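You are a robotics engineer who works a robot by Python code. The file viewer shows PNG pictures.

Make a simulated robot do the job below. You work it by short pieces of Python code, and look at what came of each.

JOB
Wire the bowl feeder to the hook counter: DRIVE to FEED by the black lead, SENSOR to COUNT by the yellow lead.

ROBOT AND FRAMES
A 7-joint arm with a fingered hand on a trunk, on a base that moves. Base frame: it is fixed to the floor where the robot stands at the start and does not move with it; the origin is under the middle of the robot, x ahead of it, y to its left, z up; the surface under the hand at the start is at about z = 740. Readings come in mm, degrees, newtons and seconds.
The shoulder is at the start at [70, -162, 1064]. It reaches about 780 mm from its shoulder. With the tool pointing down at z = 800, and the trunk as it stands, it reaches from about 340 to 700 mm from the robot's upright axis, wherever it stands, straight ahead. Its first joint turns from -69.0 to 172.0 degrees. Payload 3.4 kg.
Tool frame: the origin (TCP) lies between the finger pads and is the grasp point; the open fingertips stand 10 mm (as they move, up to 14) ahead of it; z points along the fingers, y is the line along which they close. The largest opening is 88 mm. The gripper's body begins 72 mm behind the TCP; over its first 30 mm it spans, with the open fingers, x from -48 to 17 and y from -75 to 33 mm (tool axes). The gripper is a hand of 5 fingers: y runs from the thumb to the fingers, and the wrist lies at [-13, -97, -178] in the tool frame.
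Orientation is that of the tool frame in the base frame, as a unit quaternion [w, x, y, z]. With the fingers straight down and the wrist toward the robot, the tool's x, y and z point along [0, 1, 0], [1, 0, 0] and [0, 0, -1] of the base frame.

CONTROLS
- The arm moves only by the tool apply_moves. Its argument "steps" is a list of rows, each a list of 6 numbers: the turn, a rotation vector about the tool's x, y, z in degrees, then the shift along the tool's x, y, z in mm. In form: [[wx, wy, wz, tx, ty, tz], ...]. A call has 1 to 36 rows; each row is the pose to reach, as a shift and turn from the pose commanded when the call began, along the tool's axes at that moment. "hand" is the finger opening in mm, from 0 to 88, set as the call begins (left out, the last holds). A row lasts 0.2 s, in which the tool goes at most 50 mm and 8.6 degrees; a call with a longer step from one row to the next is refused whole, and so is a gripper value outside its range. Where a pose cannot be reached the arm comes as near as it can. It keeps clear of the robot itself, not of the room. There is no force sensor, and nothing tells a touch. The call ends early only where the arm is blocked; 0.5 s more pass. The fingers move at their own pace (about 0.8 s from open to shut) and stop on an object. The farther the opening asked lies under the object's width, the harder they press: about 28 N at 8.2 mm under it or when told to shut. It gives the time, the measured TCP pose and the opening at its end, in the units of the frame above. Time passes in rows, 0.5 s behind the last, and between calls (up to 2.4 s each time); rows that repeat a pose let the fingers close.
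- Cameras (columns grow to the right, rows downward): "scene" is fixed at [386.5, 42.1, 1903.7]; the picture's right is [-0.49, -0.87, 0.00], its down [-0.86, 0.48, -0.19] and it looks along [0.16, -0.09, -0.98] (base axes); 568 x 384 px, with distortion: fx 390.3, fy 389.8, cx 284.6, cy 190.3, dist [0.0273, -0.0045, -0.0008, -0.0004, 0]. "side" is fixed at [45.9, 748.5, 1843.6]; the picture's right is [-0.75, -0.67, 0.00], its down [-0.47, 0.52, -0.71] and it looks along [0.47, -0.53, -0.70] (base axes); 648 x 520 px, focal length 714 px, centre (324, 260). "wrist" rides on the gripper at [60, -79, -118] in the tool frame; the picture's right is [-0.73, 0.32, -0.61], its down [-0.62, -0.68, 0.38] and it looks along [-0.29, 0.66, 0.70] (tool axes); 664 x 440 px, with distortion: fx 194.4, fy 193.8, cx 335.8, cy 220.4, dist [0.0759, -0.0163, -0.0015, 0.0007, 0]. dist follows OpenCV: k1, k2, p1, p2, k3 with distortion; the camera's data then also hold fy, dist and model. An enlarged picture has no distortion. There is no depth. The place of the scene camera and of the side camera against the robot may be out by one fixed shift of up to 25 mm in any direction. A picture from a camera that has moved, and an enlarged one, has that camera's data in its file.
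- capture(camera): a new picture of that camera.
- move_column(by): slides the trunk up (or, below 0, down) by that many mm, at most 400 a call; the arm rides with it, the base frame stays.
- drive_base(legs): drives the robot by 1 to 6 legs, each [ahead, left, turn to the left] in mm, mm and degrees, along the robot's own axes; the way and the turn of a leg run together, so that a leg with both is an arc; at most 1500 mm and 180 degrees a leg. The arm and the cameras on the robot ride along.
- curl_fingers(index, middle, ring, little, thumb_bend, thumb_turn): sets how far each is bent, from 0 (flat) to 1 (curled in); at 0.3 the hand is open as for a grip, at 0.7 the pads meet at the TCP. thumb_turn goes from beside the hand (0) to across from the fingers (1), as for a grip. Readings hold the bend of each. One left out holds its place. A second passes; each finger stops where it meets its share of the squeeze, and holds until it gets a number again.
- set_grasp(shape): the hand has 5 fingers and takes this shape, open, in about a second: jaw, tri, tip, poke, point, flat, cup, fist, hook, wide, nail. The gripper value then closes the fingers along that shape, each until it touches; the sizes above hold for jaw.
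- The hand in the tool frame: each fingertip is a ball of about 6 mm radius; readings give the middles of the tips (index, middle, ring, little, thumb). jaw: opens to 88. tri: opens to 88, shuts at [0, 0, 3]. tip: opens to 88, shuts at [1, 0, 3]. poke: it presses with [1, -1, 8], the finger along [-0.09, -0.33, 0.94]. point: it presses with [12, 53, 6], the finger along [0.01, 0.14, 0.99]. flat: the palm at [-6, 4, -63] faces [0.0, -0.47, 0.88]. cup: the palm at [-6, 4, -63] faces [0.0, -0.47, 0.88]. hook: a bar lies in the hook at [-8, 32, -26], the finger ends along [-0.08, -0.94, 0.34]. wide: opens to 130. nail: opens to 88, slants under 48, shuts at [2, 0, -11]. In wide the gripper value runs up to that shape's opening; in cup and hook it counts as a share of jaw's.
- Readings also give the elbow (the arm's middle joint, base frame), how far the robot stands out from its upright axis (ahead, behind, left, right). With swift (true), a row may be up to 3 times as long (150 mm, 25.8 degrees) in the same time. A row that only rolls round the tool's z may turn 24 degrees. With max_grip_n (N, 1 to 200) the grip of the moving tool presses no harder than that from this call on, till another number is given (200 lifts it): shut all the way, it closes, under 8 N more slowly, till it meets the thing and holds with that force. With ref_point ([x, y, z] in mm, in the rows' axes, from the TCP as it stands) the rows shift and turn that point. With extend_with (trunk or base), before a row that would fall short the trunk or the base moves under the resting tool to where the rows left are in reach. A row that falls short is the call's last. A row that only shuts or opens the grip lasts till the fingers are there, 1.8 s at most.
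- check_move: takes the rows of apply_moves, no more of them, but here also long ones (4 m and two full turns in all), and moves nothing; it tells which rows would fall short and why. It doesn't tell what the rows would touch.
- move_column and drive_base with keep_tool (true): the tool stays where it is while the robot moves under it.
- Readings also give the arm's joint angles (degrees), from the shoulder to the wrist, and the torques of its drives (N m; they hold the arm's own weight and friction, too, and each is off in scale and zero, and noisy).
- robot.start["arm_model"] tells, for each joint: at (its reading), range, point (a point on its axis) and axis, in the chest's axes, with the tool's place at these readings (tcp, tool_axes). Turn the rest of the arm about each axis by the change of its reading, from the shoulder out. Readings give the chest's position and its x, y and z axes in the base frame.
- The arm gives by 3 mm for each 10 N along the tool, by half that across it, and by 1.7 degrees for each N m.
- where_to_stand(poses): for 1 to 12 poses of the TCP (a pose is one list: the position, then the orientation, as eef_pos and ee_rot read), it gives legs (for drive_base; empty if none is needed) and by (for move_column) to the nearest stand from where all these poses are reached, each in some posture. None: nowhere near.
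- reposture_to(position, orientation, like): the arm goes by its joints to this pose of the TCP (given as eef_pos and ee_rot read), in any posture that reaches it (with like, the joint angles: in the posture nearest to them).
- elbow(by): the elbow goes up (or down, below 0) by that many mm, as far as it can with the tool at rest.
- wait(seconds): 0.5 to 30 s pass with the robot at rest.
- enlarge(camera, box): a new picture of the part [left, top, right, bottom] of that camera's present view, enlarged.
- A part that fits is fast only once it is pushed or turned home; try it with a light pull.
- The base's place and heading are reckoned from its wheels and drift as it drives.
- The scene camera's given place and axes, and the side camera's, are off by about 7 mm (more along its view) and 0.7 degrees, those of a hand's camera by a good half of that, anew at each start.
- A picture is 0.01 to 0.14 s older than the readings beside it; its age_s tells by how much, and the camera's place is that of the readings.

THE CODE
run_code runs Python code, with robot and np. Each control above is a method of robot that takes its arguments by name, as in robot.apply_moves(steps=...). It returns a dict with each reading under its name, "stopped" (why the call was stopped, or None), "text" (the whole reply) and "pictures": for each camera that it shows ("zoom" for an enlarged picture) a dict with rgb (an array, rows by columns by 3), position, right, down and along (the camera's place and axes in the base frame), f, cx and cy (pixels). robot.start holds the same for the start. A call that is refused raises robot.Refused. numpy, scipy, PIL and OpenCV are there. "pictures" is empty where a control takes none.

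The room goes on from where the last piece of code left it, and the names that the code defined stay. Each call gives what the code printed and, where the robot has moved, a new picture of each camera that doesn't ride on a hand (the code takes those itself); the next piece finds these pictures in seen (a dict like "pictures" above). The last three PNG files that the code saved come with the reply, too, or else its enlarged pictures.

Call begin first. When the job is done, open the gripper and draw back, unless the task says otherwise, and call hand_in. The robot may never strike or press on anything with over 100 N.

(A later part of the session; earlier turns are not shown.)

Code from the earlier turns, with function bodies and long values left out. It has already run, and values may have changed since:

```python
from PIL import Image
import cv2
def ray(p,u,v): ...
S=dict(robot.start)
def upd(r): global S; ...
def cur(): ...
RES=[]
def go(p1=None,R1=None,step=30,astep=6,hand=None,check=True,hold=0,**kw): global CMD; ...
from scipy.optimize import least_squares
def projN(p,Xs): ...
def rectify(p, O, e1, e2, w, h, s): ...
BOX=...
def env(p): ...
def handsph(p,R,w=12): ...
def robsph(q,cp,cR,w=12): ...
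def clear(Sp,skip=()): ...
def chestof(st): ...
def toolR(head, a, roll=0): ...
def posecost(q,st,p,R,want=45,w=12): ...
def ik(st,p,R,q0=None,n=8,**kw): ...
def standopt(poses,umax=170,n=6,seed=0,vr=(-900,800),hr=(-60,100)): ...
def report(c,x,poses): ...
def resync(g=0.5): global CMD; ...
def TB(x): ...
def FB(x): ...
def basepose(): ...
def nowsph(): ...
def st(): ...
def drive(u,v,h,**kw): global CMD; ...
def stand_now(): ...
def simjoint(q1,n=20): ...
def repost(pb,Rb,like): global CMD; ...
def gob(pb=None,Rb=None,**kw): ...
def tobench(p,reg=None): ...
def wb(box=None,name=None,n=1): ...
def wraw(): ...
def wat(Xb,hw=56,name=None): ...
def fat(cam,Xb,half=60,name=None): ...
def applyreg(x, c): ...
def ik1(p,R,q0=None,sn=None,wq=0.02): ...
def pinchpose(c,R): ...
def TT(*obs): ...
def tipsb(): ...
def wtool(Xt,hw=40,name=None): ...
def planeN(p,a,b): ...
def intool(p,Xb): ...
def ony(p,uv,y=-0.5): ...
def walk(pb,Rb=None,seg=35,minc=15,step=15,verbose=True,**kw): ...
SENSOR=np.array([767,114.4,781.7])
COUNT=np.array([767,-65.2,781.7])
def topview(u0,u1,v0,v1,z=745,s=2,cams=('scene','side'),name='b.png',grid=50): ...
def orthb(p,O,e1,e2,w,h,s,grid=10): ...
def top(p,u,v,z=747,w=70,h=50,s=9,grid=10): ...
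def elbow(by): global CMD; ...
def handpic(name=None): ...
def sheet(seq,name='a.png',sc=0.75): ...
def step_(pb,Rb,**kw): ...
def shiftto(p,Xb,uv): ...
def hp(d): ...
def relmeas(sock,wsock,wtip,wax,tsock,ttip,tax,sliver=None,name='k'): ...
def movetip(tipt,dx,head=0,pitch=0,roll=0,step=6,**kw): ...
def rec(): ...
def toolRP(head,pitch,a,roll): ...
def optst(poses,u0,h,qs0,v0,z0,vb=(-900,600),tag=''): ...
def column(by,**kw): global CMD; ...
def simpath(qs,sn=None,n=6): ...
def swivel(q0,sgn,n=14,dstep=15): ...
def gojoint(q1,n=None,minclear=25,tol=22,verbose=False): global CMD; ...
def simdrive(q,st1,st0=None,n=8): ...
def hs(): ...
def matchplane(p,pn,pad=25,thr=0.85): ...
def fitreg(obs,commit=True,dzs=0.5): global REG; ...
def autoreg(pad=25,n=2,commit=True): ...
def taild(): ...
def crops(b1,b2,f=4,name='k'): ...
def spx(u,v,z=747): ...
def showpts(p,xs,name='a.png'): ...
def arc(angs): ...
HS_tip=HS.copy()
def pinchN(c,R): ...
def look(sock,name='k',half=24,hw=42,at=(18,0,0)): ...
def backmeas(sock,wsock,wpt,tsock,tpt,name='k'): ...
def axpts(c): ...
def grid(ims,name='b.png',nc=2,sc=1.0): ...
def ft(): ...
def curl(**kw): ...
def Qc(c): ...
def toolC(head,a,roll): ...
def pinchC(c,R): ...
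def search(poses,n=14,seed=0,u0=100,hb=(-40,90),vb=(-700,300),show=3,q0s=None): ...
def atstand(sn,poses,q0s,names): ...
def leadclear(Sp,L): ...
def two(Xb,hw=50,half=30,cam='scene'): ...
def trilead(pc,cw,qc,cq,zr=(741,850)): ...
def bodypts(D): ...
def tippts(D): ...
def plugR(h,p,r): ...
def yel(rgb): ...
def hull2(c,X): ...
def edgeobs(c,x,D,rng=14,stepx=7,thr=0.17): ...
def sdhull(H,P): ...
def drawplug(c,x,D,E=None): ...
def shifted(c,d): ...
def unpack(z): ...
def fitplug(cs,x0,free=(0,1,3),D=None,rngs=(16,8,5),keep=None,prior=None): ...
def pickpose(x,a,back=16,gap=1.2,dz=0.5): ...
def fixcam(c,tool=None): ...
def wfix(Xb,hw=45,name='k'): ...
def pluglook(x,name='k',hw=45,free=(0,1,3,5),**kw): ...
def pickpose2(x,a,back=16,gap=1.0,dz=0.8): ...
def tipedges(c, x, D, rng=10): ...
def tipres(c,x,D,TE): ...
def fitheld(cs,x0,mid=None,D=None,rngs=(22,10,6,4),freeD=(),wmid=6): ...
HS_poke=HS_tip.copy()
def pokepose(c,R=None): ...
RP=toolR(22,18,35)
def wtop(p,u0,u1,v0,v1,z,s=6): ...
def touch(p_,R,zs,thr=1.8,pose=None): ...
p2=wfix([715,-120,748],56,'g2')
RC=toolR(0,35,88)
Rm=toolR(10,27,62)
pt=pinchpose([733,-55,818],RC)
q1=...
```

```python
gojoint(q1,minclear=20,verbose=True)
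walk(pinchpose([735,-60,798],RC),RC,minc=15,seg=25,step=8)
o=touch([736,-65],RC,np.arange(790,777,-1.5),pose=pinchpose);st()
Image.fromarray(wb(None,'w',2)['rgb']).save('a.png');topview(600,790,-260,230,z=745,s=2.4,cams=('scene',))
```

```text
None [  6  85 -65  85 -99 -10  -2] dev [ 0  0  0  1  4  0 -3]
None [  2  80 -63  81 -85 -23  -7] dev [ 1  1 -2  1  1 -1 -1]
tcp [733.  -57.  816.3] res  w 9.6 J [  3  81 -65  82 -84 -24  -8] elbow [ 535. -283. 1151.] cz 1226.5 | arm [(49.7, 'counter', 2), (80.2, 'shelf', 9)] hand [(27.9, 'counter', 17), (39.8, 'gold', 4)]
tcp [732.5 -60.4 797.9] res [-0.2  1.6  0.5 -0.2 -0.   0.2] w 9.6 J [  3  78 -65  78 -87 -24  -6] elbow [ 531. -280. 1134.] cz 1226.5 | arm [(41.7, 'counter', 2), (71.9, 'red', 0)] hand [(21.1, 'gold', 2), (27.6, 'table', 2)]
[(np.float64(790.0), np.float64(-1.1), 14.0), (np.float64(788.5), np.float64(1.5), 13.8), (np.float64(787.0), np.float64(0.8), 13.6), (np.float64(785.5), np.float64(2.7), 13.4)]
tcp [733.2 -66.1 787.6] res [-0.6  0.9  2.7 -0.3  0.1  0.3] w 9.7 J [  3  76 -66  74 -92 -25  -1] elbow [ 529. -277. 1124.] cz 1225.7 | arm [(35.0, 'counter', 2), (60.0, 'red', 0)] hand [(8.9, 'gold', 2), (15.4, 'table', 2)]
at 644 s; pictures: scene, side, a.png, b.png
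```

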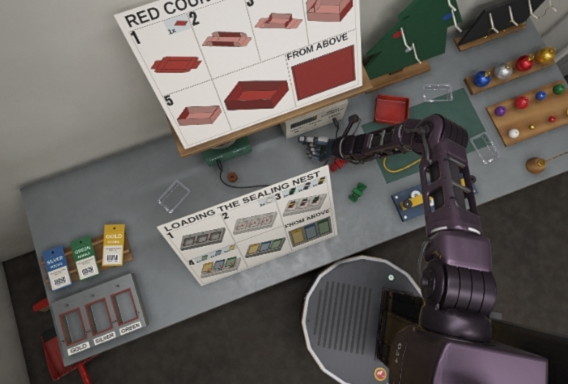

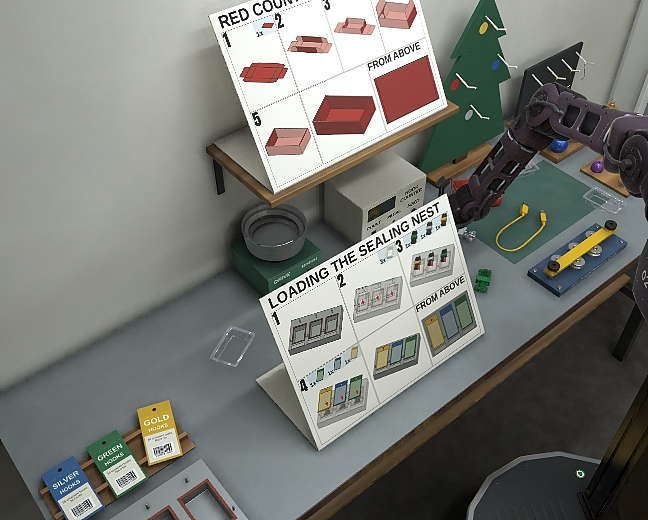

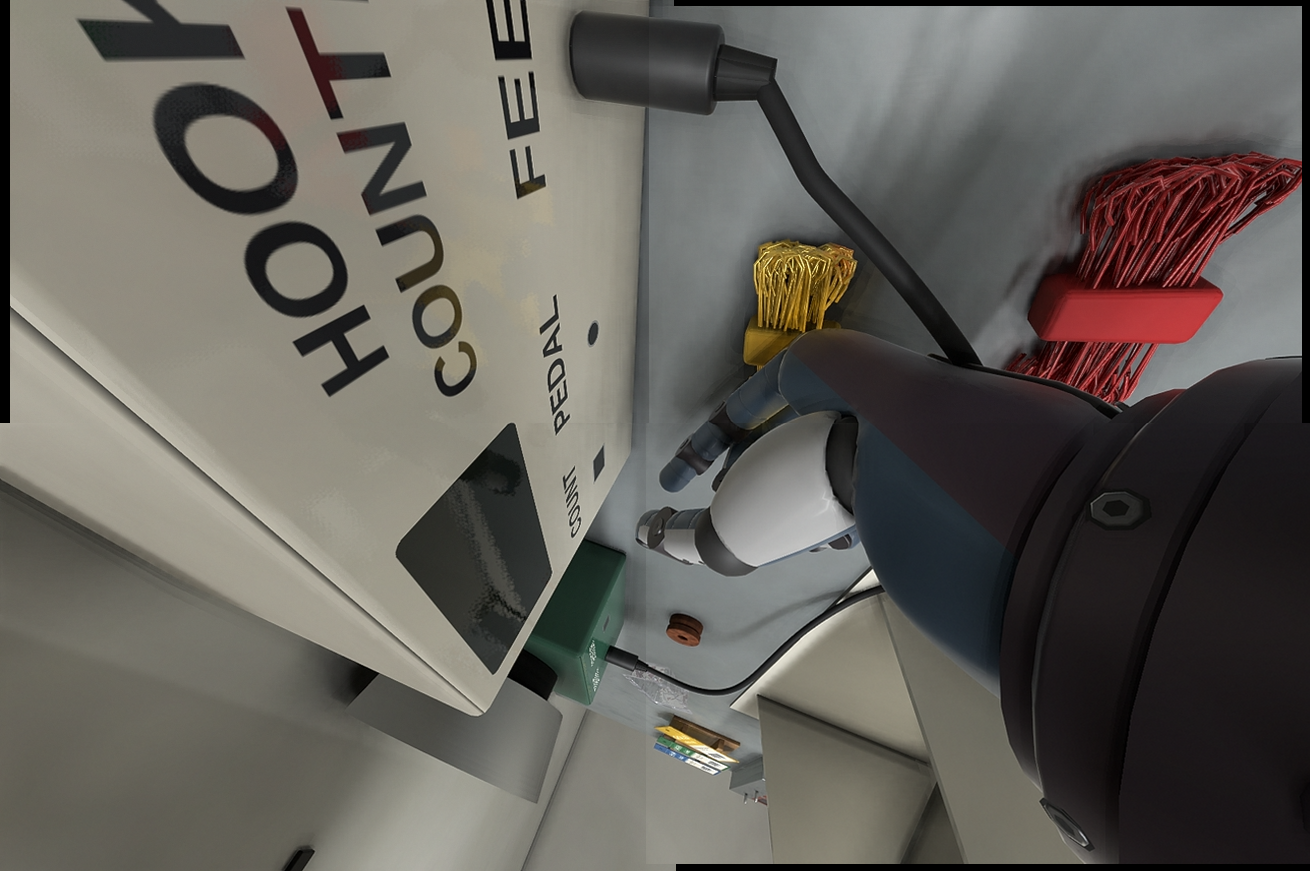

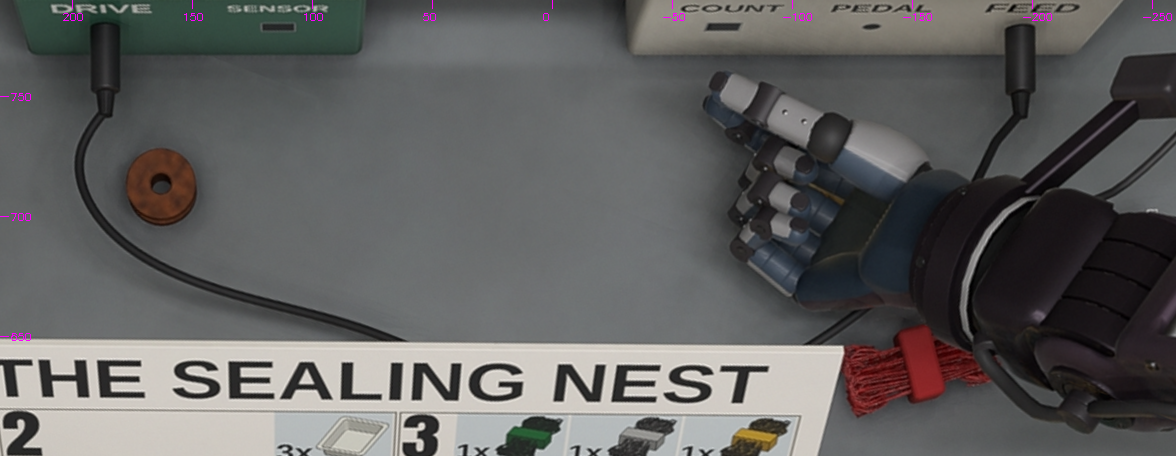

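```python
def snap(box=(265,130,325,270)):
    c=robot.enlarge(camera='wrist',box=list(box))['pictures']['zoom'];return cv2.cvtColor(c['rgb'],cv2.COLOR_RGB2GRAY).astype(np.float32),c['f']
def shift(a,b):
    h,w=a.shape;T_=a[h//2-90:h//2+90,w//2-50:w//2+50];m=cv2.matchTemplate(b,T_,cv2.TM_CCOEFF_NORMED);_,mx,_,(u,v)=cv2.minMaxLoc(m)
    return u-(w//2-50),v-(h//2-90),round(mx,2)
gob(pinchpose([736,-65,790],RC),RC,step=3,hold=1);a0,f_=snap((255,170,325,290));print(a0.shape,f_)
for z in (788,786,784,782,780,778.5):
    gob(pinchpose([736,-65,z],RC),RC,step=3,hold=1);b,_=snap((255,170,325,290))
    print(z,np.round(RES[-1],1),shift(a0,b),S['joint torques'])
    if RES[-1][2]>3.6: break
```

```text
(441, 664) 716.5
788 [-0.6  0.1  0.8 -0.3 -0.1  0.1] (-5, 2, 0.87) [3.0, 13.67, 1.73, -1.41, 0.11, -0.38, 0.06]
786 [-0.3 -0.9  1.6 -0.3  0.   0.2] (-7, 7, 0.83) [2.4, 12.68, 0.79, -1.9, 0.06, 0.14, 0.04]
784 [-1.6  0.1  3.  -0.5  0.2  0. ] (-10, 8, 0.76) [1.16, 11.87, -0.31, -1.47, 0.14, 0.77, 0.08]
782 [-1.2 -0.1  4.7 -0.4  0.2 -0. ] (-11, 9, 0.75) [-0.89, 10.47, -1.16, -1.53, 0.1, 1.14, 0.07]
at 647 s; pictures: scene, side, 1639_zoom.png, 1642_zoom.png, 1645_zoom.png
```

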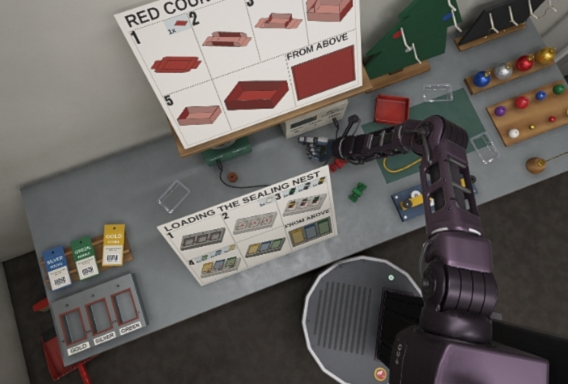

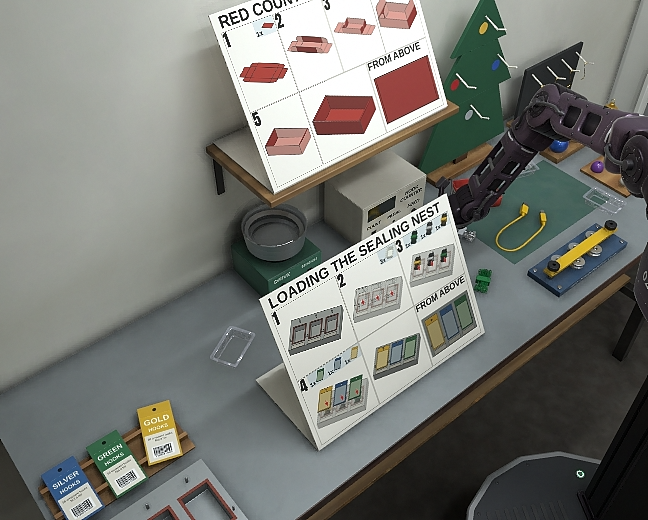

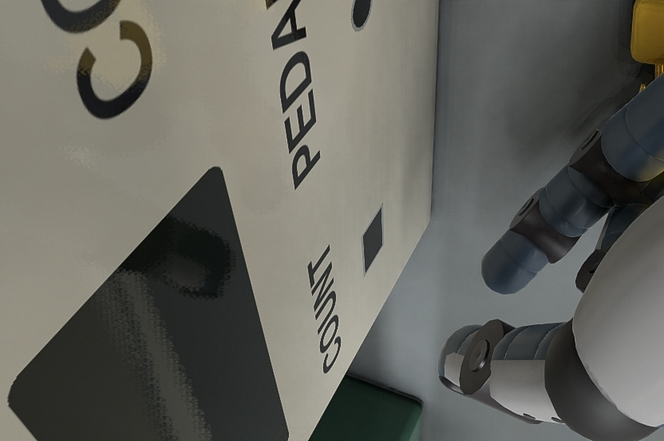

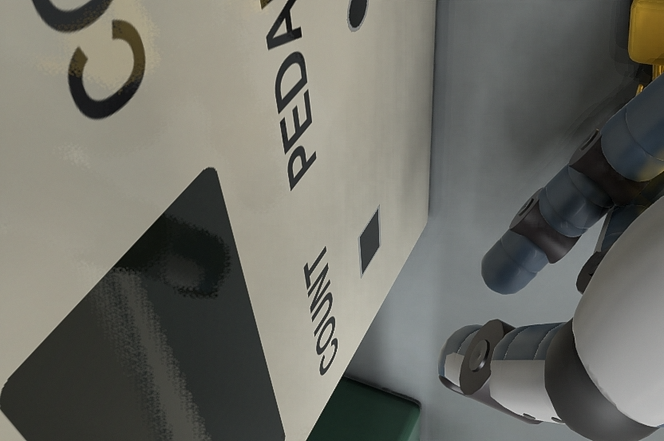

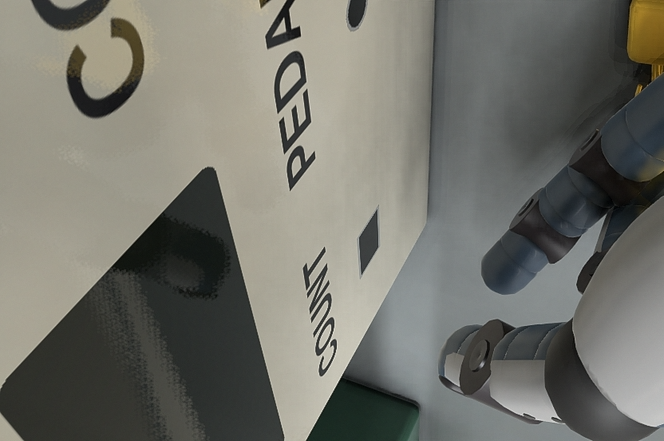

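```python
gob(pinchpose([736,-65,795],RC),RC,step=4,hold=1)
p=wfix(TB(cur()[0]+cur()[1]@[4,18,-30]),50,'hj');Image.fromarray(p['rgb']).resize((1328,882),Image.BICUBIC).save('a.png')
q=fat('scene',[712,-95,775],22,'hjs');Image.fromarray(q['rgb']).resize((1136,766),Image.BICUBIC).save('b.png')
tp,tR=p['toolb'];print(ft())
print(projN(p,tp+ft()@tR.T)[0]*2,projN(q,tp+ft()@tR.T)[0]*2)
```

```text
[[  0.5  12.8   4. ]
 [ -7.3  -1.8 -37.7]
 [-21.3  -6.  -45.2]
 [-29.4  -7.5 -51.7]
 [  0.7 -12.4   3.1]]
[[ 291.95  764.24]
 [ 844.46  817.99]
 [1149.45 1013.93]
 [1378.36 1105.79]
 [ 157.47 1098.02]] [[196.49 254.08]
 [613.39 383.51]
 [658.82 530.02]
 [707.96 623.79]
 [205.6  169.07]]
at 649 s; pictures: scene, side, a.png, b.png
```

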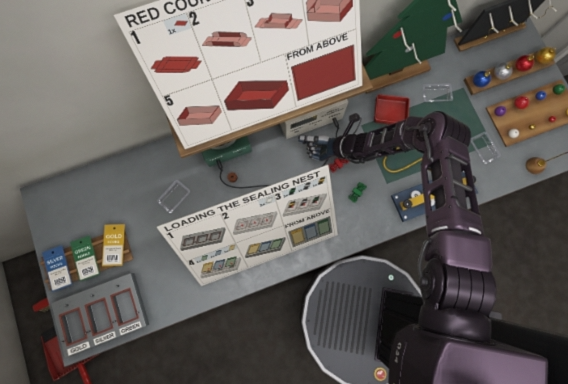

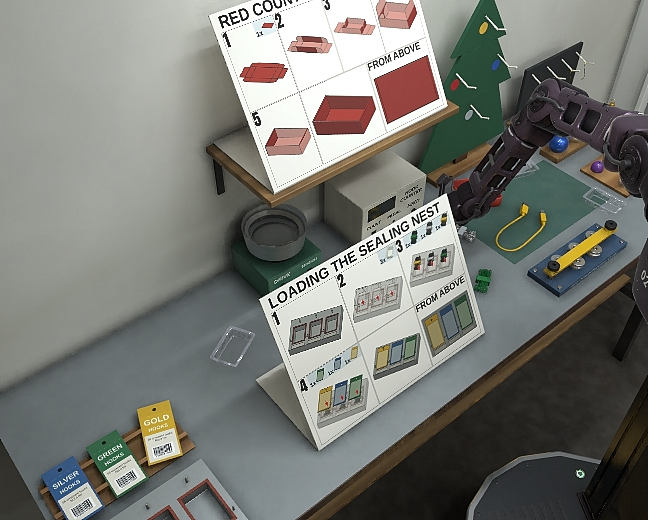

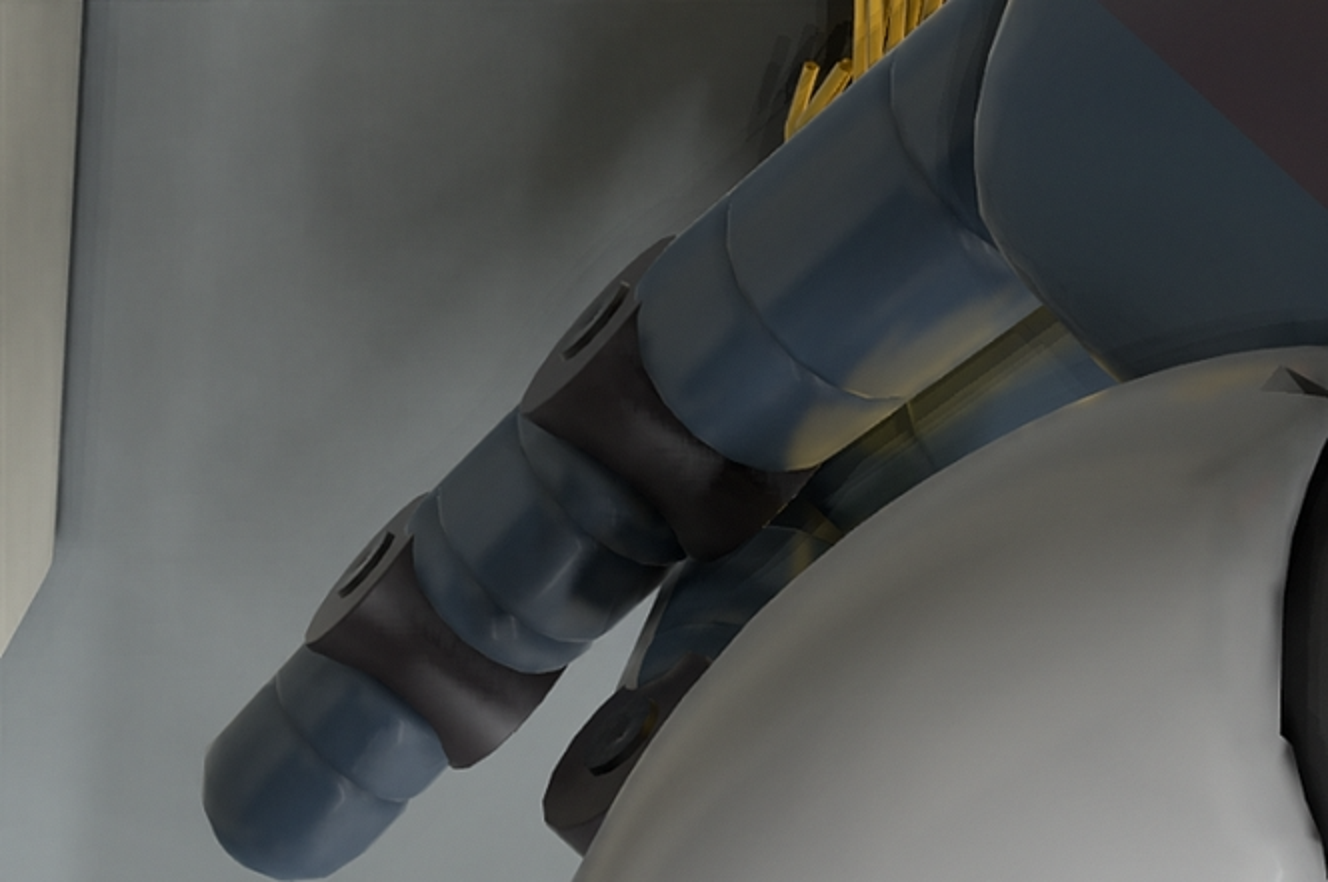

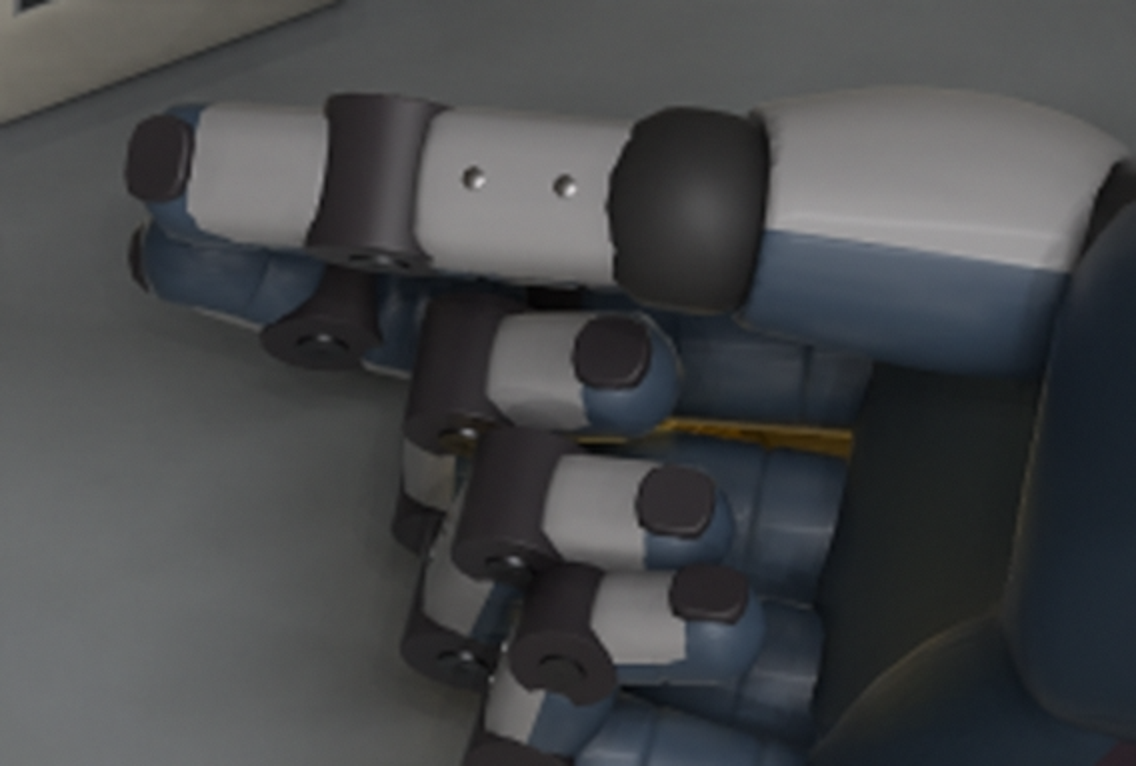

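```python
def raytool(c,px):
    o,d=ray(c,px[0]/2,px[1]/2);return tR.T@(o-tp),tR.T@d
def atx(c,px,x):
    o,d=raytool(c,px);return o+d*(x-o[0])/d[0]
def sol(pw,ps,half):
    def f(X):
        return np.r_[projN(p,tp+tR@(X+[half,0,0]))[0]*2-pw,projN(q,tp+tR@(X-[half,0,0]))[0]*2-ps]
    s=least_squares(f,[2,20,-10.]);return np.round(s.x,1),np.round(s.fun,1)
for h in(7,8,9): print('DIP',h,sol(np.array([365,563]),np.array([320,342]),h))
for x in(10,12,14,16): print('PIP cap at x',x,np.round(atx(p,(595,320),x),1),'DIP cap',np.round(atx(p,(365,563),x-2),1))
# curled fingers: barrel caps on the -x side, seen from above
for nm,px,xs in(('mid DIP',(467,437),(-15,-17)),('mid PIP',(425,520),(-15,-17)),('ring DIP',(510,562),(-29,-31)),('ring PIP',(460,657),(-29,-31))):
    print(nm,[np.round(atx(q,px,x),1).tolist() for x in xs])
```

```text
DIP 7 (array([  1.7,  16.2, -10. ]), array([-9.4, -0.4,  6.5, 13.7]))
DIP 8 (array([  1.5,  15.2, -10.8]), array([-16.4,  -0.7,  11.3,  24. ]))
DIP 9 (array([  1.3,  14.1, -11.5]), array([-23.3,  -1. ,  16.1,  34.6]))
PIP cap at x 10 [ 10.   24.6 -28.6] DIP cap [ 8.  17.  -9.7]
PIP cap at x 12 [ 12.   20.3 -32.1] DIP cap [ 10.   13.1 -13.8]
PIP cap at x 14 [ 14.   16.  -35.5] DIP cap [ 12.    9.2 -17.9]
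PIP cap at x 16 [ 16.   11.6 -39. ] DIP cap [ 14.    5.4 -21.9]
mid DIP [[-15.0, -0.4, -25.6], [-17.0, -6.9, -26.0]]
mid PIP [[-15.0, 28.9, -22.1], [-17.0, 22.1, -22.4]]
ring DIP [[-29.0, -11.3, -32.8], [-31.0, -18.1, -33.2]]
ring PIP [[-29.0, 23.1, -28.7], [-31.0, 16.1, -29.1]]
at 649 s; pictures: none, as the robot has not moved
```

```python
for H_ in(HS_tip,HS_poke): H_[5,:]=[-8,29,-23,8];H_[6,:]=[-7,28,-45,8];H_[7,:]=[-7,26,-62,9];H_[8,:]=[-22,24,-29,8]
HS_tip[2,:]=[3,29,-27,8];HS_tip[3,:]=[6,28,-46,8];HS_tip[4,:]=[9,25,-64,9]
BOX['gold']=([692,-152,741],[727,-87,749])
HS=HS_poke
for hd,a,roll in((-81,-25,38),(-70,-20,42),(-60,-12,40)):
    R=toolR(hd,a,roll);print(hd,a,roll)
    for c in([703,-76,800],[703,-78,748.5],[710,-122,748.5]):
        print('   ',ik1(pokepose(c,R),R,np.array([0,90,-65,90,-70,20,-10.]))[1])
```

```text
-81 -25 38
    q [ -16   57   13   78 -102   70   12] err 1.3 elbow [ 481. -292. 1061.] wrist [ 688. -144.  996.] arm [(16.0, 'shelf', 5), (36.2, 'sign2', 5)] hand [(44.4, 'gold', 0), (51.2, 'table', 0)]
    q [  2  72 -39  67 -70  43   3] err 0.8 elbow [ 527. -266. 1114.] wrist [ 688. -145.  947.] arm [(12.6, 'counter', 2), (44.6, 'shelf', 8)] hand [(-2.8, 'gold', 1), (1.1, 'table', 0)]
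    q [-11  71 -24  64 -68  46  -5] err 1.1 elbow [ 516. -286. 1112.] wrist [ 695. -189.  947.] arm [(7.3, 'counter', 2), (44.5, 'shelf', 8)] hand [(-6.7, 'gold', 0), (1.3, 'table', 0)]
-70 -20 42
    q [ -17   57   12   80 -106   69    8] err 1.1 elbow [ 481. -295. 1064.] wrist [ 680. -137.  998.] arm [(17.4, 'shelf', 5), (38.1, 'sign2', 5)] hand [(44.6, 'gold', 0), (51.4, 'table', 0)]
    q [  6  74 -46  70 -75  39   2] err 0.7 elbow [ 531. -265. 1124.] wrist [ 680. -138.  948.] arm [(13.5, 'counter', 2), (44.6, 'shelf', 8)] hand [(-3.6, 'gold', 1), (1.2, 'table', 0)]
    q [-11  73 -28  67 -72  42  -7] err 0.9 elbow [ 519. -286. 1121.] wrist [ 687. -182.  948.] arm [(8.2, 'counter', 2), (44.4, 'shelf', 8)] hand [(-6.6, 'gold', 0), (1.4, 'table', 0)]
-60 -12 40
    q [ -14   61    5   81 -108   71    9] err 1.5 elbow [ 495. -287. 1075.] wrist [ 681. -116. 1003.] arm [(12.7, 'shelf', 5), (33.4, 'sign2', 5)] hand [(44.3, 'gold', 0), (51.1, 'table', 0)]
    q [  6  71 -39  71 -89  48   6] err 0.6 elbow [ 529. -260. 1112.] wrist [ 682. -117.  954.] arm [(16.2, 'counter', 2), (44.5, 'shelf', 8)] hand [(-2.6, 'gold', 1), (1.3, 'table', 0)]
    q [ -9  71 -22  68 -87  50  -2] err 0.7 elbow [ 516. -283. 1110.] wrist [ 689. -161.  954.] arm [(12.5, 'counter', 2), (44.4, 'shelf', 8)] hand [(-6.5, 'gold', 0), (1.5, 'table', 0)]
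at 649 s; pictures: none, as the robot has not moved
```

```python
HS_pt=HS_poke.copy();HS_pt[0]=[11.5,51,0,6.5];HS_pt[1]=[11,48,-15,7];HS_pt[2]=[11,44,-33,8];HS_pt[3]=[10,35,-50,8]
FTP=np.array([11.5,51.5,0.])
def ptpose(c,R): return np.array(c,float)-R@FTP
HS=HS_pt
for hd,a,roll in((70,20,25),(75,25,25),(85,25,20)):
    R=toolR(hd,a,roll);print(hd,a,roll)
    for c in([703,-76,800],[703,-78,748.5],[710,-122,748.5]):
        print('   ',ik1(ptpose(c,R),R,np.array([0,90,-65,90,-110,10,-70.]))[1],clear(handsph(ptpose(c,R),R)[1:25])[:2])
```

```text
70 20 25
    q [   8   91  -59  100 -131   28  -51] err 1.3 elbow [ 540. -285. 1208.] wrist [ 613. -133. 1006.] arm [(19.1, 'sign', 5), (60.1, 'shelf', 5)] hand [(45.3, 'gold', 0), (52.3, 'table', 0)] [(54.2, 'counter', 1), (58.3, 'gold', 0)]
    q [  -7   80  -42   92 -134   29  -55] err 0.4 elbow [ 530. -286. 1154.] wrist [ 612. -134.  955.] arm [(28.4, 'sign', 5), (75.2, 'leg', 2)] hand [(1.0, 'table', 0), (2.4, 'gold', 0)] [(6.9, 'gold', 0), (14.6, 'table', 0)]
    q [   0   86  -58   90 -137   18  -48] err 0.0 elbow [ 536. -286. 1180.] wrist [ 618. -177.  955.] arm [(62.3, 'sign', 4), (70.6, 'shelf', 8)] hand [(-6.8, 'gold', 0), (1.2, 'table', 0)] [(6.6, 'gold', 0), (14.6, 'table', 0)]
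75 25 25
    q [   7   92  -62   99 -140   20  -43] err 0.8 elbow [ 539. -287. 1213.] wrist [ 611. -152. 1000.] arm [(26.7, 'sign', 4), (65.0, 'shelf', 5)] hand [(45.5, 'gold', 0), (52.3, 'table', 0)] [(54.2, 'counter', 1), (57.7, 'gold', 0)]
    q [  -3   82  -51   91 -143   19  -46] err 0.0 elbow [ 533. -285. 1162.] wrist [ 610. -153.  948.] arm [(44.7, 'sign', 4), (79.6, 'shelf', 9)] hand [(1.2, 'table', 0), (2.6, 'gold', 0)] [(6.2, 'gold', 0), (14.1, 'table', 0)]
    q [ -17   85  -44   88 -150   11  -38] err 0.0 elbow [ 532. -293. 1177.] wrist [ 617. -197.  948.] arm [(68.4, 'sign', 2), (74.7, 'shelf', 8)] hand [(-6.8, 'gold', 0), (1.2, 'table', 0)] [(6.1, 'gold', 0), (14.1, 'table', 0)]
85 25 20
    q [  57   92 -113   99 -151   16  -45] err 1.2 elbow [ 534. -295. 1209.] wrist [ 609. -166.  992.] arm [(18.0, 'sign', 4), (68.7, 'shelf', 7)] hand [(45.1, 'gold', 0), (52.0, 'table', 0)] [(54.2, 'counter', 1), (57.9, 'gold', 0)]
    q [ -19   80  -35   90 -150   16  -54] err 0.2 elbow [ 525. -297. 1154.] wrist [ 607. -167.  941.] arm [(38.0, 'sign', 4), (81.7, 'leg', 2)] hand [(1.0, 'table', 0), (2.5, 'gold', 0)] [(6.4, 'gold', 0), (14.3, 'table', 0)]
    q [ -42   80  -14   87 -145   10  -61] err 0.0 elbow [ 514. -315. 1161.] wrist [ 614. -211.  941.] arm [(64.5, 'sign', 2), (86.9, 'shelf', 8)] hand [(-6.8, 'gold', 0), (1.2, 'table', 0)] [(6.3, 'gold', 0), (14.3, 'table', 0)]
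at 649 s; pictures: none, as the robot has not moved
```

```python
HS=HS_tip
walk(pinchpose([725,-75,830],RC),RC,minc=15,seg=25,step=10)
RT=toolR(70,25,30)
q1,t=ik1(ptpose([703,-95,805],RT),RT,np.array([5,92,-62,98,-140,15,-35.]));print(t)
HS=HS_pt;simpath([q1],n=10);print(np.round(S['joint angles']))
gojoint(q1,minclear=18,verbose=True)
r=upd(robot.set_grasp(shape='point'));print(ft(),S['bend']);FTP=ft()[0].copy()
Image.fromarray(wb(None,'w',2)['rgb']).save('a.png')
```

```text
tcp [722.7 -76.5 827.7] res [-0.1  0.5 -1.7 -0.3  0.   0.2] w 9.7 J [ -1  85 -66  87 -81 -28  -9] elbow [ 537. -291. 1171.] cz 1225.0 | arm [(64.8, 'counter', 2), (82.0, 'shelf', 9)] hand [(37.6, 'counter', 0), (43.3, 'gold', 5)]
q [   2   95  -59   99 -126   15  -49] err 0.1 elbow [ 539. -288. 1229.] wrist [ 620. -168. 1010.] arm [(40.8, 'sign', 2), (52.2, 'shelf', 5)] hand [(68.0, 'gold', 0), (70.4, 'red', 0)]
[   2   95  -58   98 -126   15  -48] (15.1, 'gold', 0) [655. -89. 827.]
[ -1.  85. -66.  87. -81. -28.  -9.]
Traceback (most recent call last):
  File "code188", line 6, in <module>
    gojoint(q1,minclear=18,verbose=True)
    ~~~~~~~^^^^^^^^^^^^^^^^^^^^^^^^^^^^^
  File "code65", line 8, in gojoint
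    if m[0]<minclear: raise RuntimeError('too near %s'%(m,))
                      ^^^^^^^^^^^^^^^^^^^^^^^^^^^^^^^^^^^^^^
RuntimeError: too near (15.1, 'gold', 0)
at 651 s; pictures: scene, side
```

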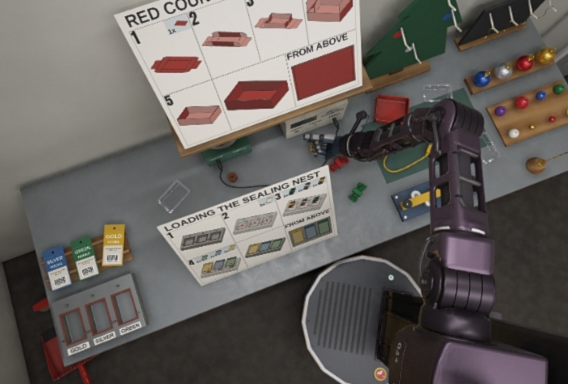

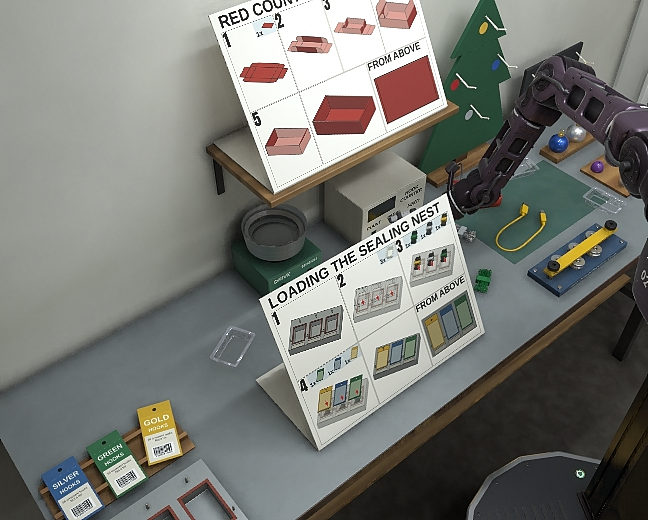

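```python
HS=HS_tip
gojoint(q1,minclear=18,verbose=True)
r=upd(robot.set_grasp(shape='point'));HS=HS_pt;print(ft(),S['bend']);FTP=ft()[0].copy()
walk(ptpose([703,-75,790],RT),RT,minc=20,seg=20,step=8)
Image.fromarray(wb(None,'w',2)['rgb']).save('a.png')
```

```text
None [   1   90  -62   93 -104   -6  -29] dev [ 2  0 -2  0  0  0 -1]
None [   2   95  -59   99 -126   15  -49] dev [ 2  0 -2  1 -3  0  3]
tcp [658.8 -90.6 826.8] res  w 9.7 J [   4   95  -61  100 -129   16  -46] elbow [ 542. -291. 1229.] cz 1225.0 | arm [(42.0, 'sign', 2), (52.5, 'shelf', 5)] hand [(59.3, 'counter', 4), (66.9, 'gold', 0)]
[[ 11.7  55.1  -1.6]
 [ -8.   -5.6 -42.8]
 [-21.5  -7.7 -48.3]
 [-31.   -8.6 -51.2]
 [ 15.8  27.4 -22.2]] [0.27, 0.96, 0.96, 0.96, 1.0, 0.56]
tcp [650.7 -65.8 811. ] res [-0.9  1.2 -1.  -0.1  0.3  0.2] w 0.0 J [   6   90  -59   99 -130   21  -47] elbow [ 543. -287. 1204.] cz 1225.0 | arm [(33.3, 'sign', 5), (62.0, 'shelf', 7)] hand [(36.6, 'gold', 0), (42.4, 'table', 0)]
at 657 s; pictures: scene, side, a.png
```

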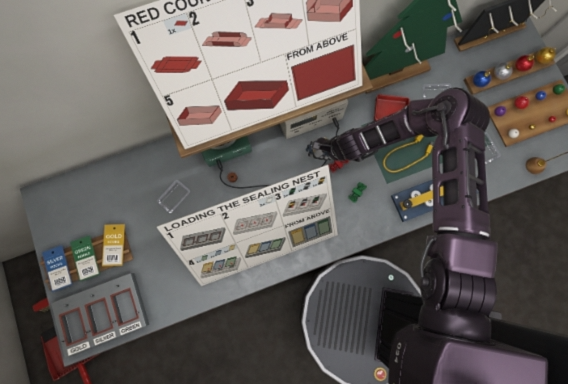

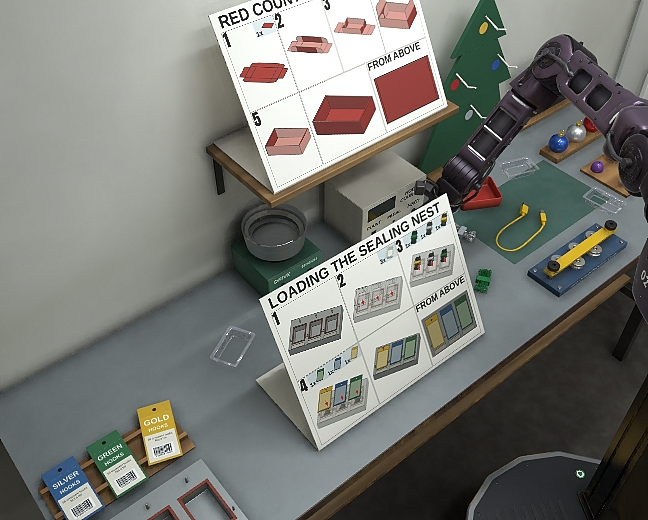

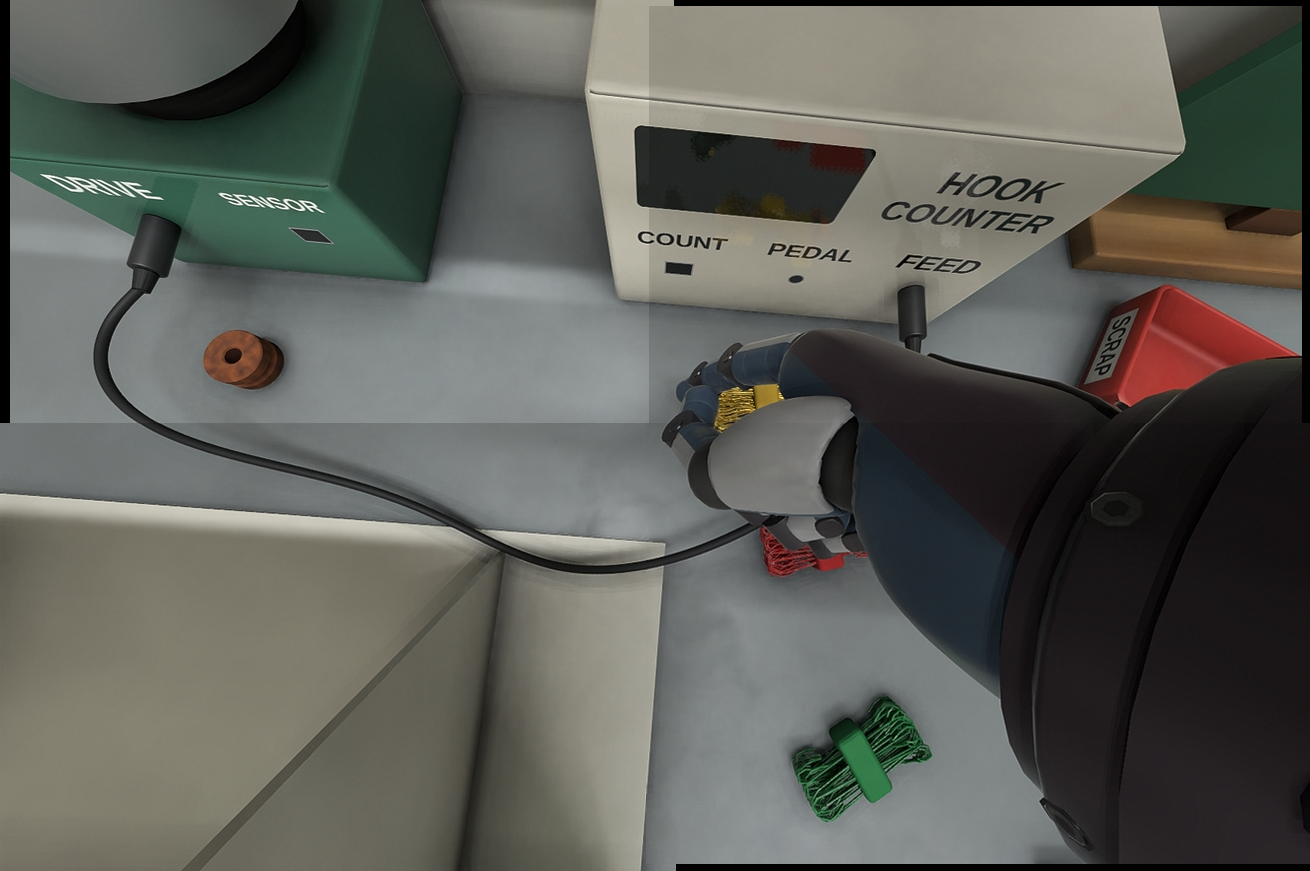

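```python
o=autoreg(pad=12,n=2,commit=True)
sC=wfix(COUNT,16,'sC');sS=wfix(SENSOR,22,'sS')
def face(p,sock,s=14):
    im,H=rectify(p,sock+[0,16,11],np.array([0,-1.,0]),np.array([0,0,-1.]),32,22,s);return im
Image.fromarray(np.hstack([face(sC,COUNT),face(sS,SENSOR)])).save('c.png')
walk(ptpose([701.5,-76,765],RT),RT,minc=20,seg=25,step=8)
gob(ptpose([701.5,-76,749],RT),RT,step=4,hold=1);print(np.round(RES[-1],1))
ims=[wfix([708,-110,748],50,'g2')['rgb']]
dG=np.array([0.156,-0.988,0]);g0=np.array([701.5,-76,749.])
gob(ptpose(g0+dG*22,RT),RT,step=3,hold=1);print(np.round(RES[-1],1))
ims.append(wfix([708,-125,748],50,'g2')['rgb']);grid(ims,'a.png');topview(600,790,-260,30,z=745,s=3,cams=('scene',))
```

```text
s1 0 s2 0 ctr 30 fdr 24 reg [ 1.5  -1.4  -0.06  0.13] n 54 median/max res mm 0.05 0.26
tcp [650.3 -67.7 784.7] res [ 0.1  0.2 -2.3  0.1  0.1  0.4] w 0.0 J [   5   86  -59   95 -134   20  -46] elbow [ 543. -285. 1181.] cz 1225.0 | arm [(38.0, 'sign', 5), (68.6, 'shelf', 8)] hand [(13.3, 'gold', 0), (16.2, 'table', 0)]
[-0.1  0.3 -0.5  0.3 -0.1 -0.1]
[-1.9  0.3  0.6  0.3 -0.1 -0.1]
at 662 s; pictures: scene, side, c.png, a.png, b.png
```

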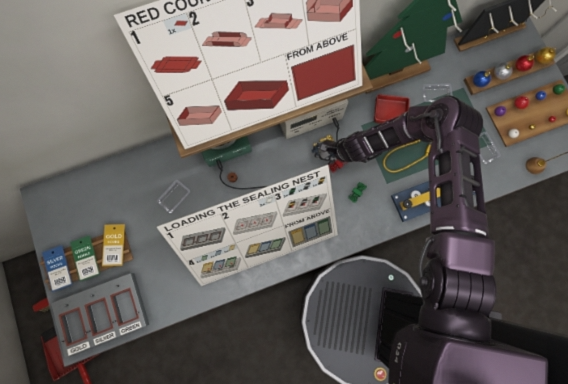

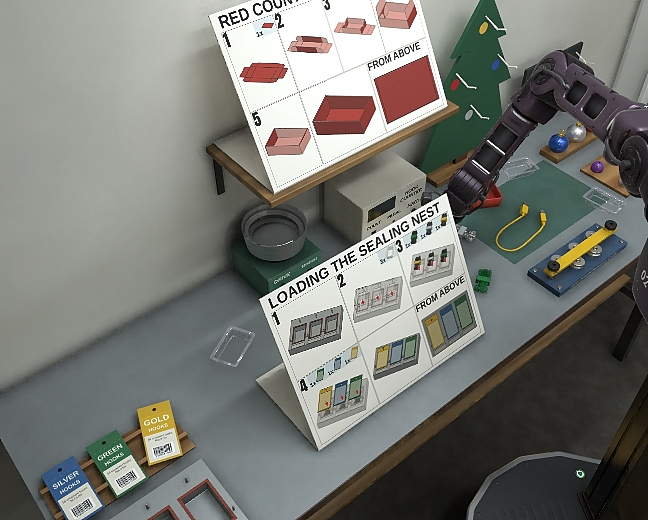

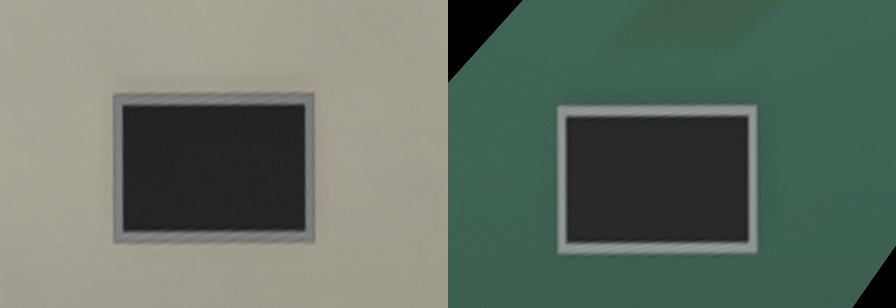

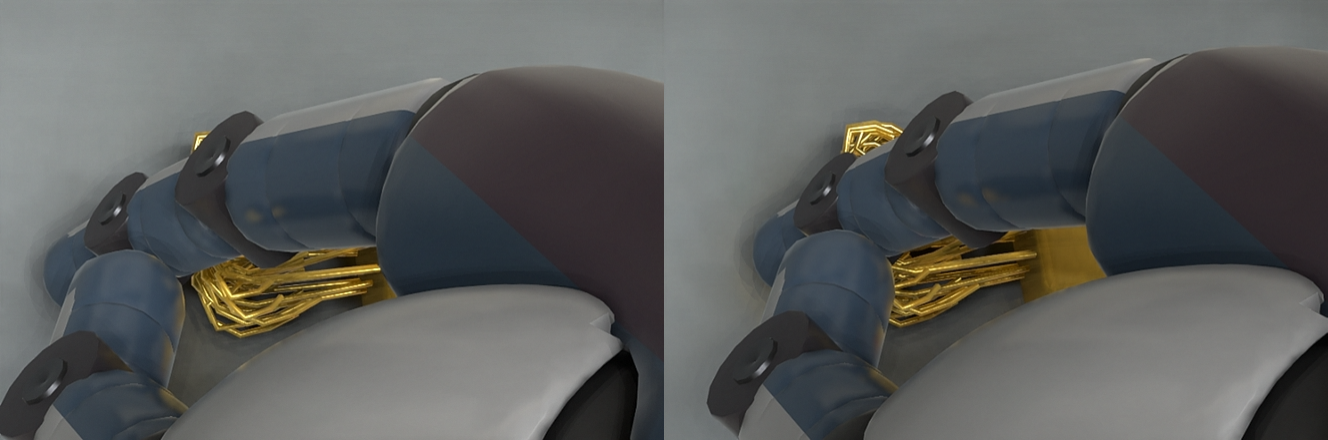

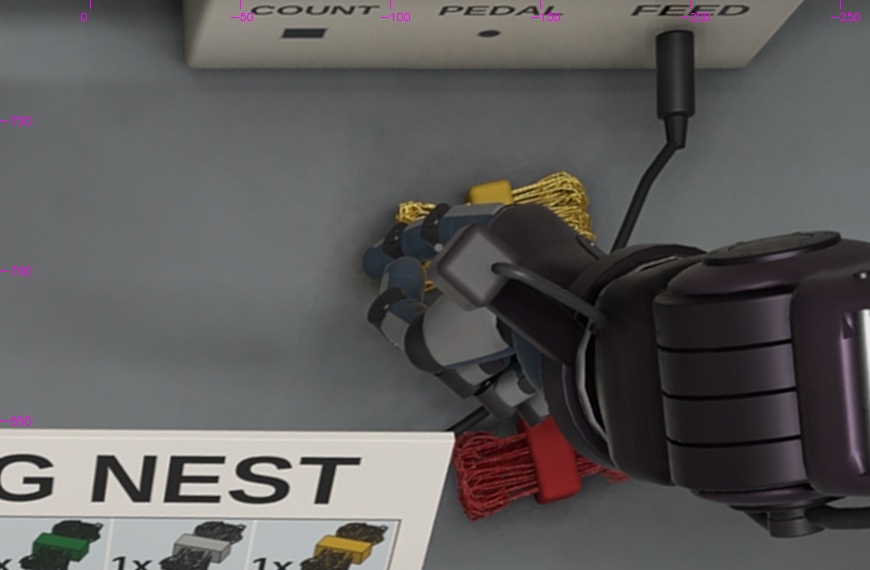

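```python
gob(ptpose(g0+dG*24+[3,0,0],RT),RT,step=2)
gob(ptpose(g0+dG*36+[3,0,0],RT),RT,step=3,hold=1)
topview(640,790,-240,-50,z=745,s=3,cams=('scene',));a=np.array(Image.open('b.png'))
gob(ptpose(g0+dG*47+[3,0,0],RT),RT,step=3,hold=1);print(np.round(RES[-1],1))
topview(640,790,-240,-50,z=745,s=3,cams=('scene',));b=np.array(Image.open('b.png'))
gob(ptpose(g0+dG*38+[3,0,3],RT),RT,step=4)
walk(ptpose(g0+dG*20+[0,0,50],RT),RT,minc=20,seg=25,step=10)
topview(640,790,-240,-50,z=745,s=3,cams=('scene',));c=np.array(Image.open('b.png'))
Image.fromarray(np.hstack([a,b,c])).save('b.png')
```

```text
[-0.7  0.  -0.9  0.1 -0.1  0. ]
tcp [653.6 -87.2 821.3] res [ 0.3  0.4  0.3  0.3 -0.1  0.1] w 0.0 J [   2   95  -59  100 -135   16  -40] elbow [ 544. -290. 1225.] cz 1225.0 | arm [(38.3, 'sign', 2), (58.7, 'shelf', 5)] hand [(44.2, 'gold', 0), (52.2, 'table', 0)]
at 669 s; pictures: scene, side, b.png
```

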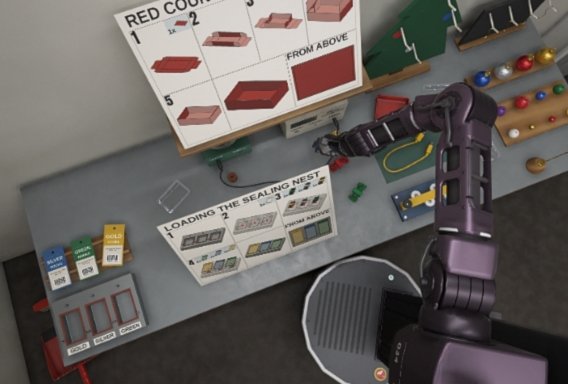

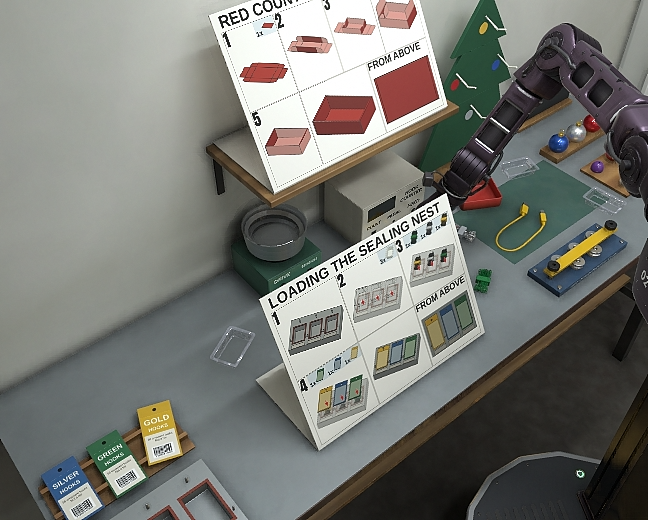

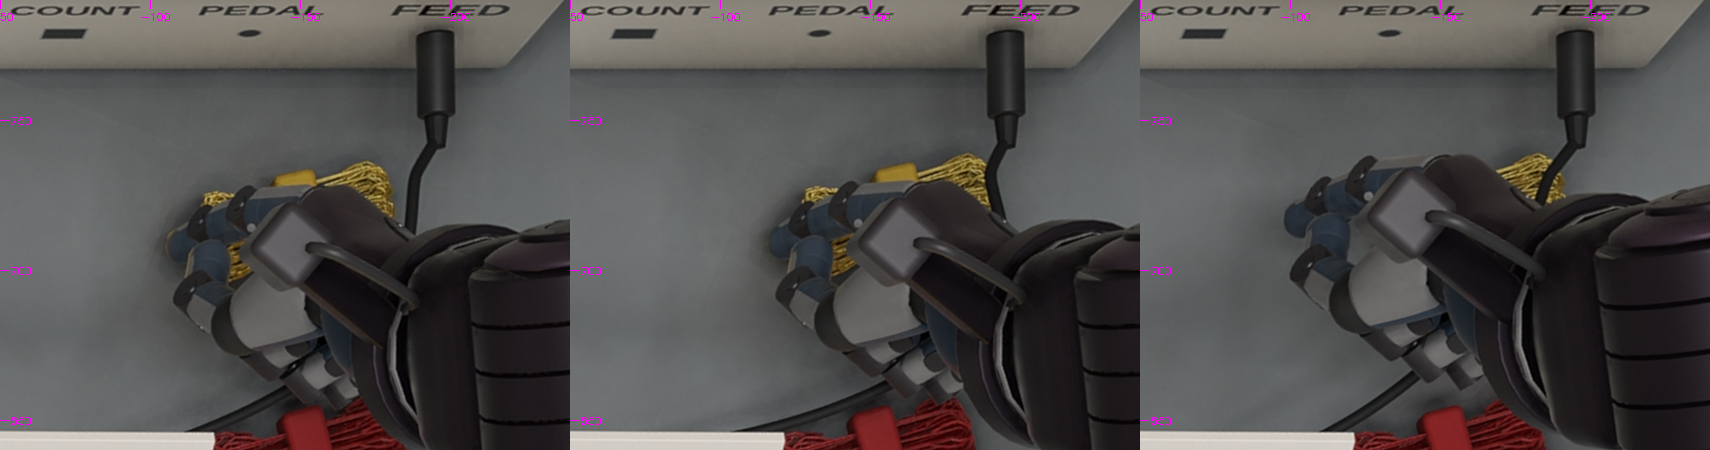

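```python
BOX['gold']=([699,-191,741],[736,-126,749])
walk(ptpose([700,-110,826],RT),RT,minc=20,seg=25,step=12)
walk(ptpose([655,-260,826],RT),RT,minc=20,seg=40,step=20)
r=upd(robot.set_grasp(shape='tip'));HS=HS_tip;go(hand=26,hold=2,check=False,max_grip_n=28)
walk([600,-300,850],toolR(30,25,25),minc=25,seg=40,step=20)
topview(480,790,-500,-60,z=745,s=2.2)
Image.fromarray(wb(None,'w',2)['rgb']).save('a.png')
```

```text
tcp [ 649.  -100.5  848.8] res [ 0.4  1.3  0.8 -0.2  0.2  0.1] w 0.0 J [   3  101  -63  105 -138   14  -35] elbow [ 541. -292. 1260.] cz 1225.0 | arm [(35.9, 'sign', 2), (53.2, 'shelf', 5)] hand [(62.2, 'counter', 2), (74.3, 'gold', 0)]
tcp [ 602.2 -251.8  846.9] res [-1.5  0.3 -1.1  0.   0.   0.2] w 0.0 J [  53  114 -124  104 -157   -2  -34] elbow [ 474. -374. 1274.] cz 1223.8 | arm [(99.2, 'shelf', 2), (119.8, 'sign2', 2)] hand [(72.1, 'silver', 0), (77.1, 'tray', 0)]
tcp [ 601.3 -300.3  851.4] res [ 1.3 -0.4  1.4 -0.   0.2 -0.3] w 27.8 J [  83  132 -134  115 -147   34  -30] elbow [ 379. -435. 1229.] cz 1224.3 | arm [(112.2, 'shelf', 2), (136.8, 'sign2', 2)] hand [(92.2, 'table', 0), (92.3, 'straightener', 11)]
at 682 s; pictures: scene, side, b.png, a.png
```

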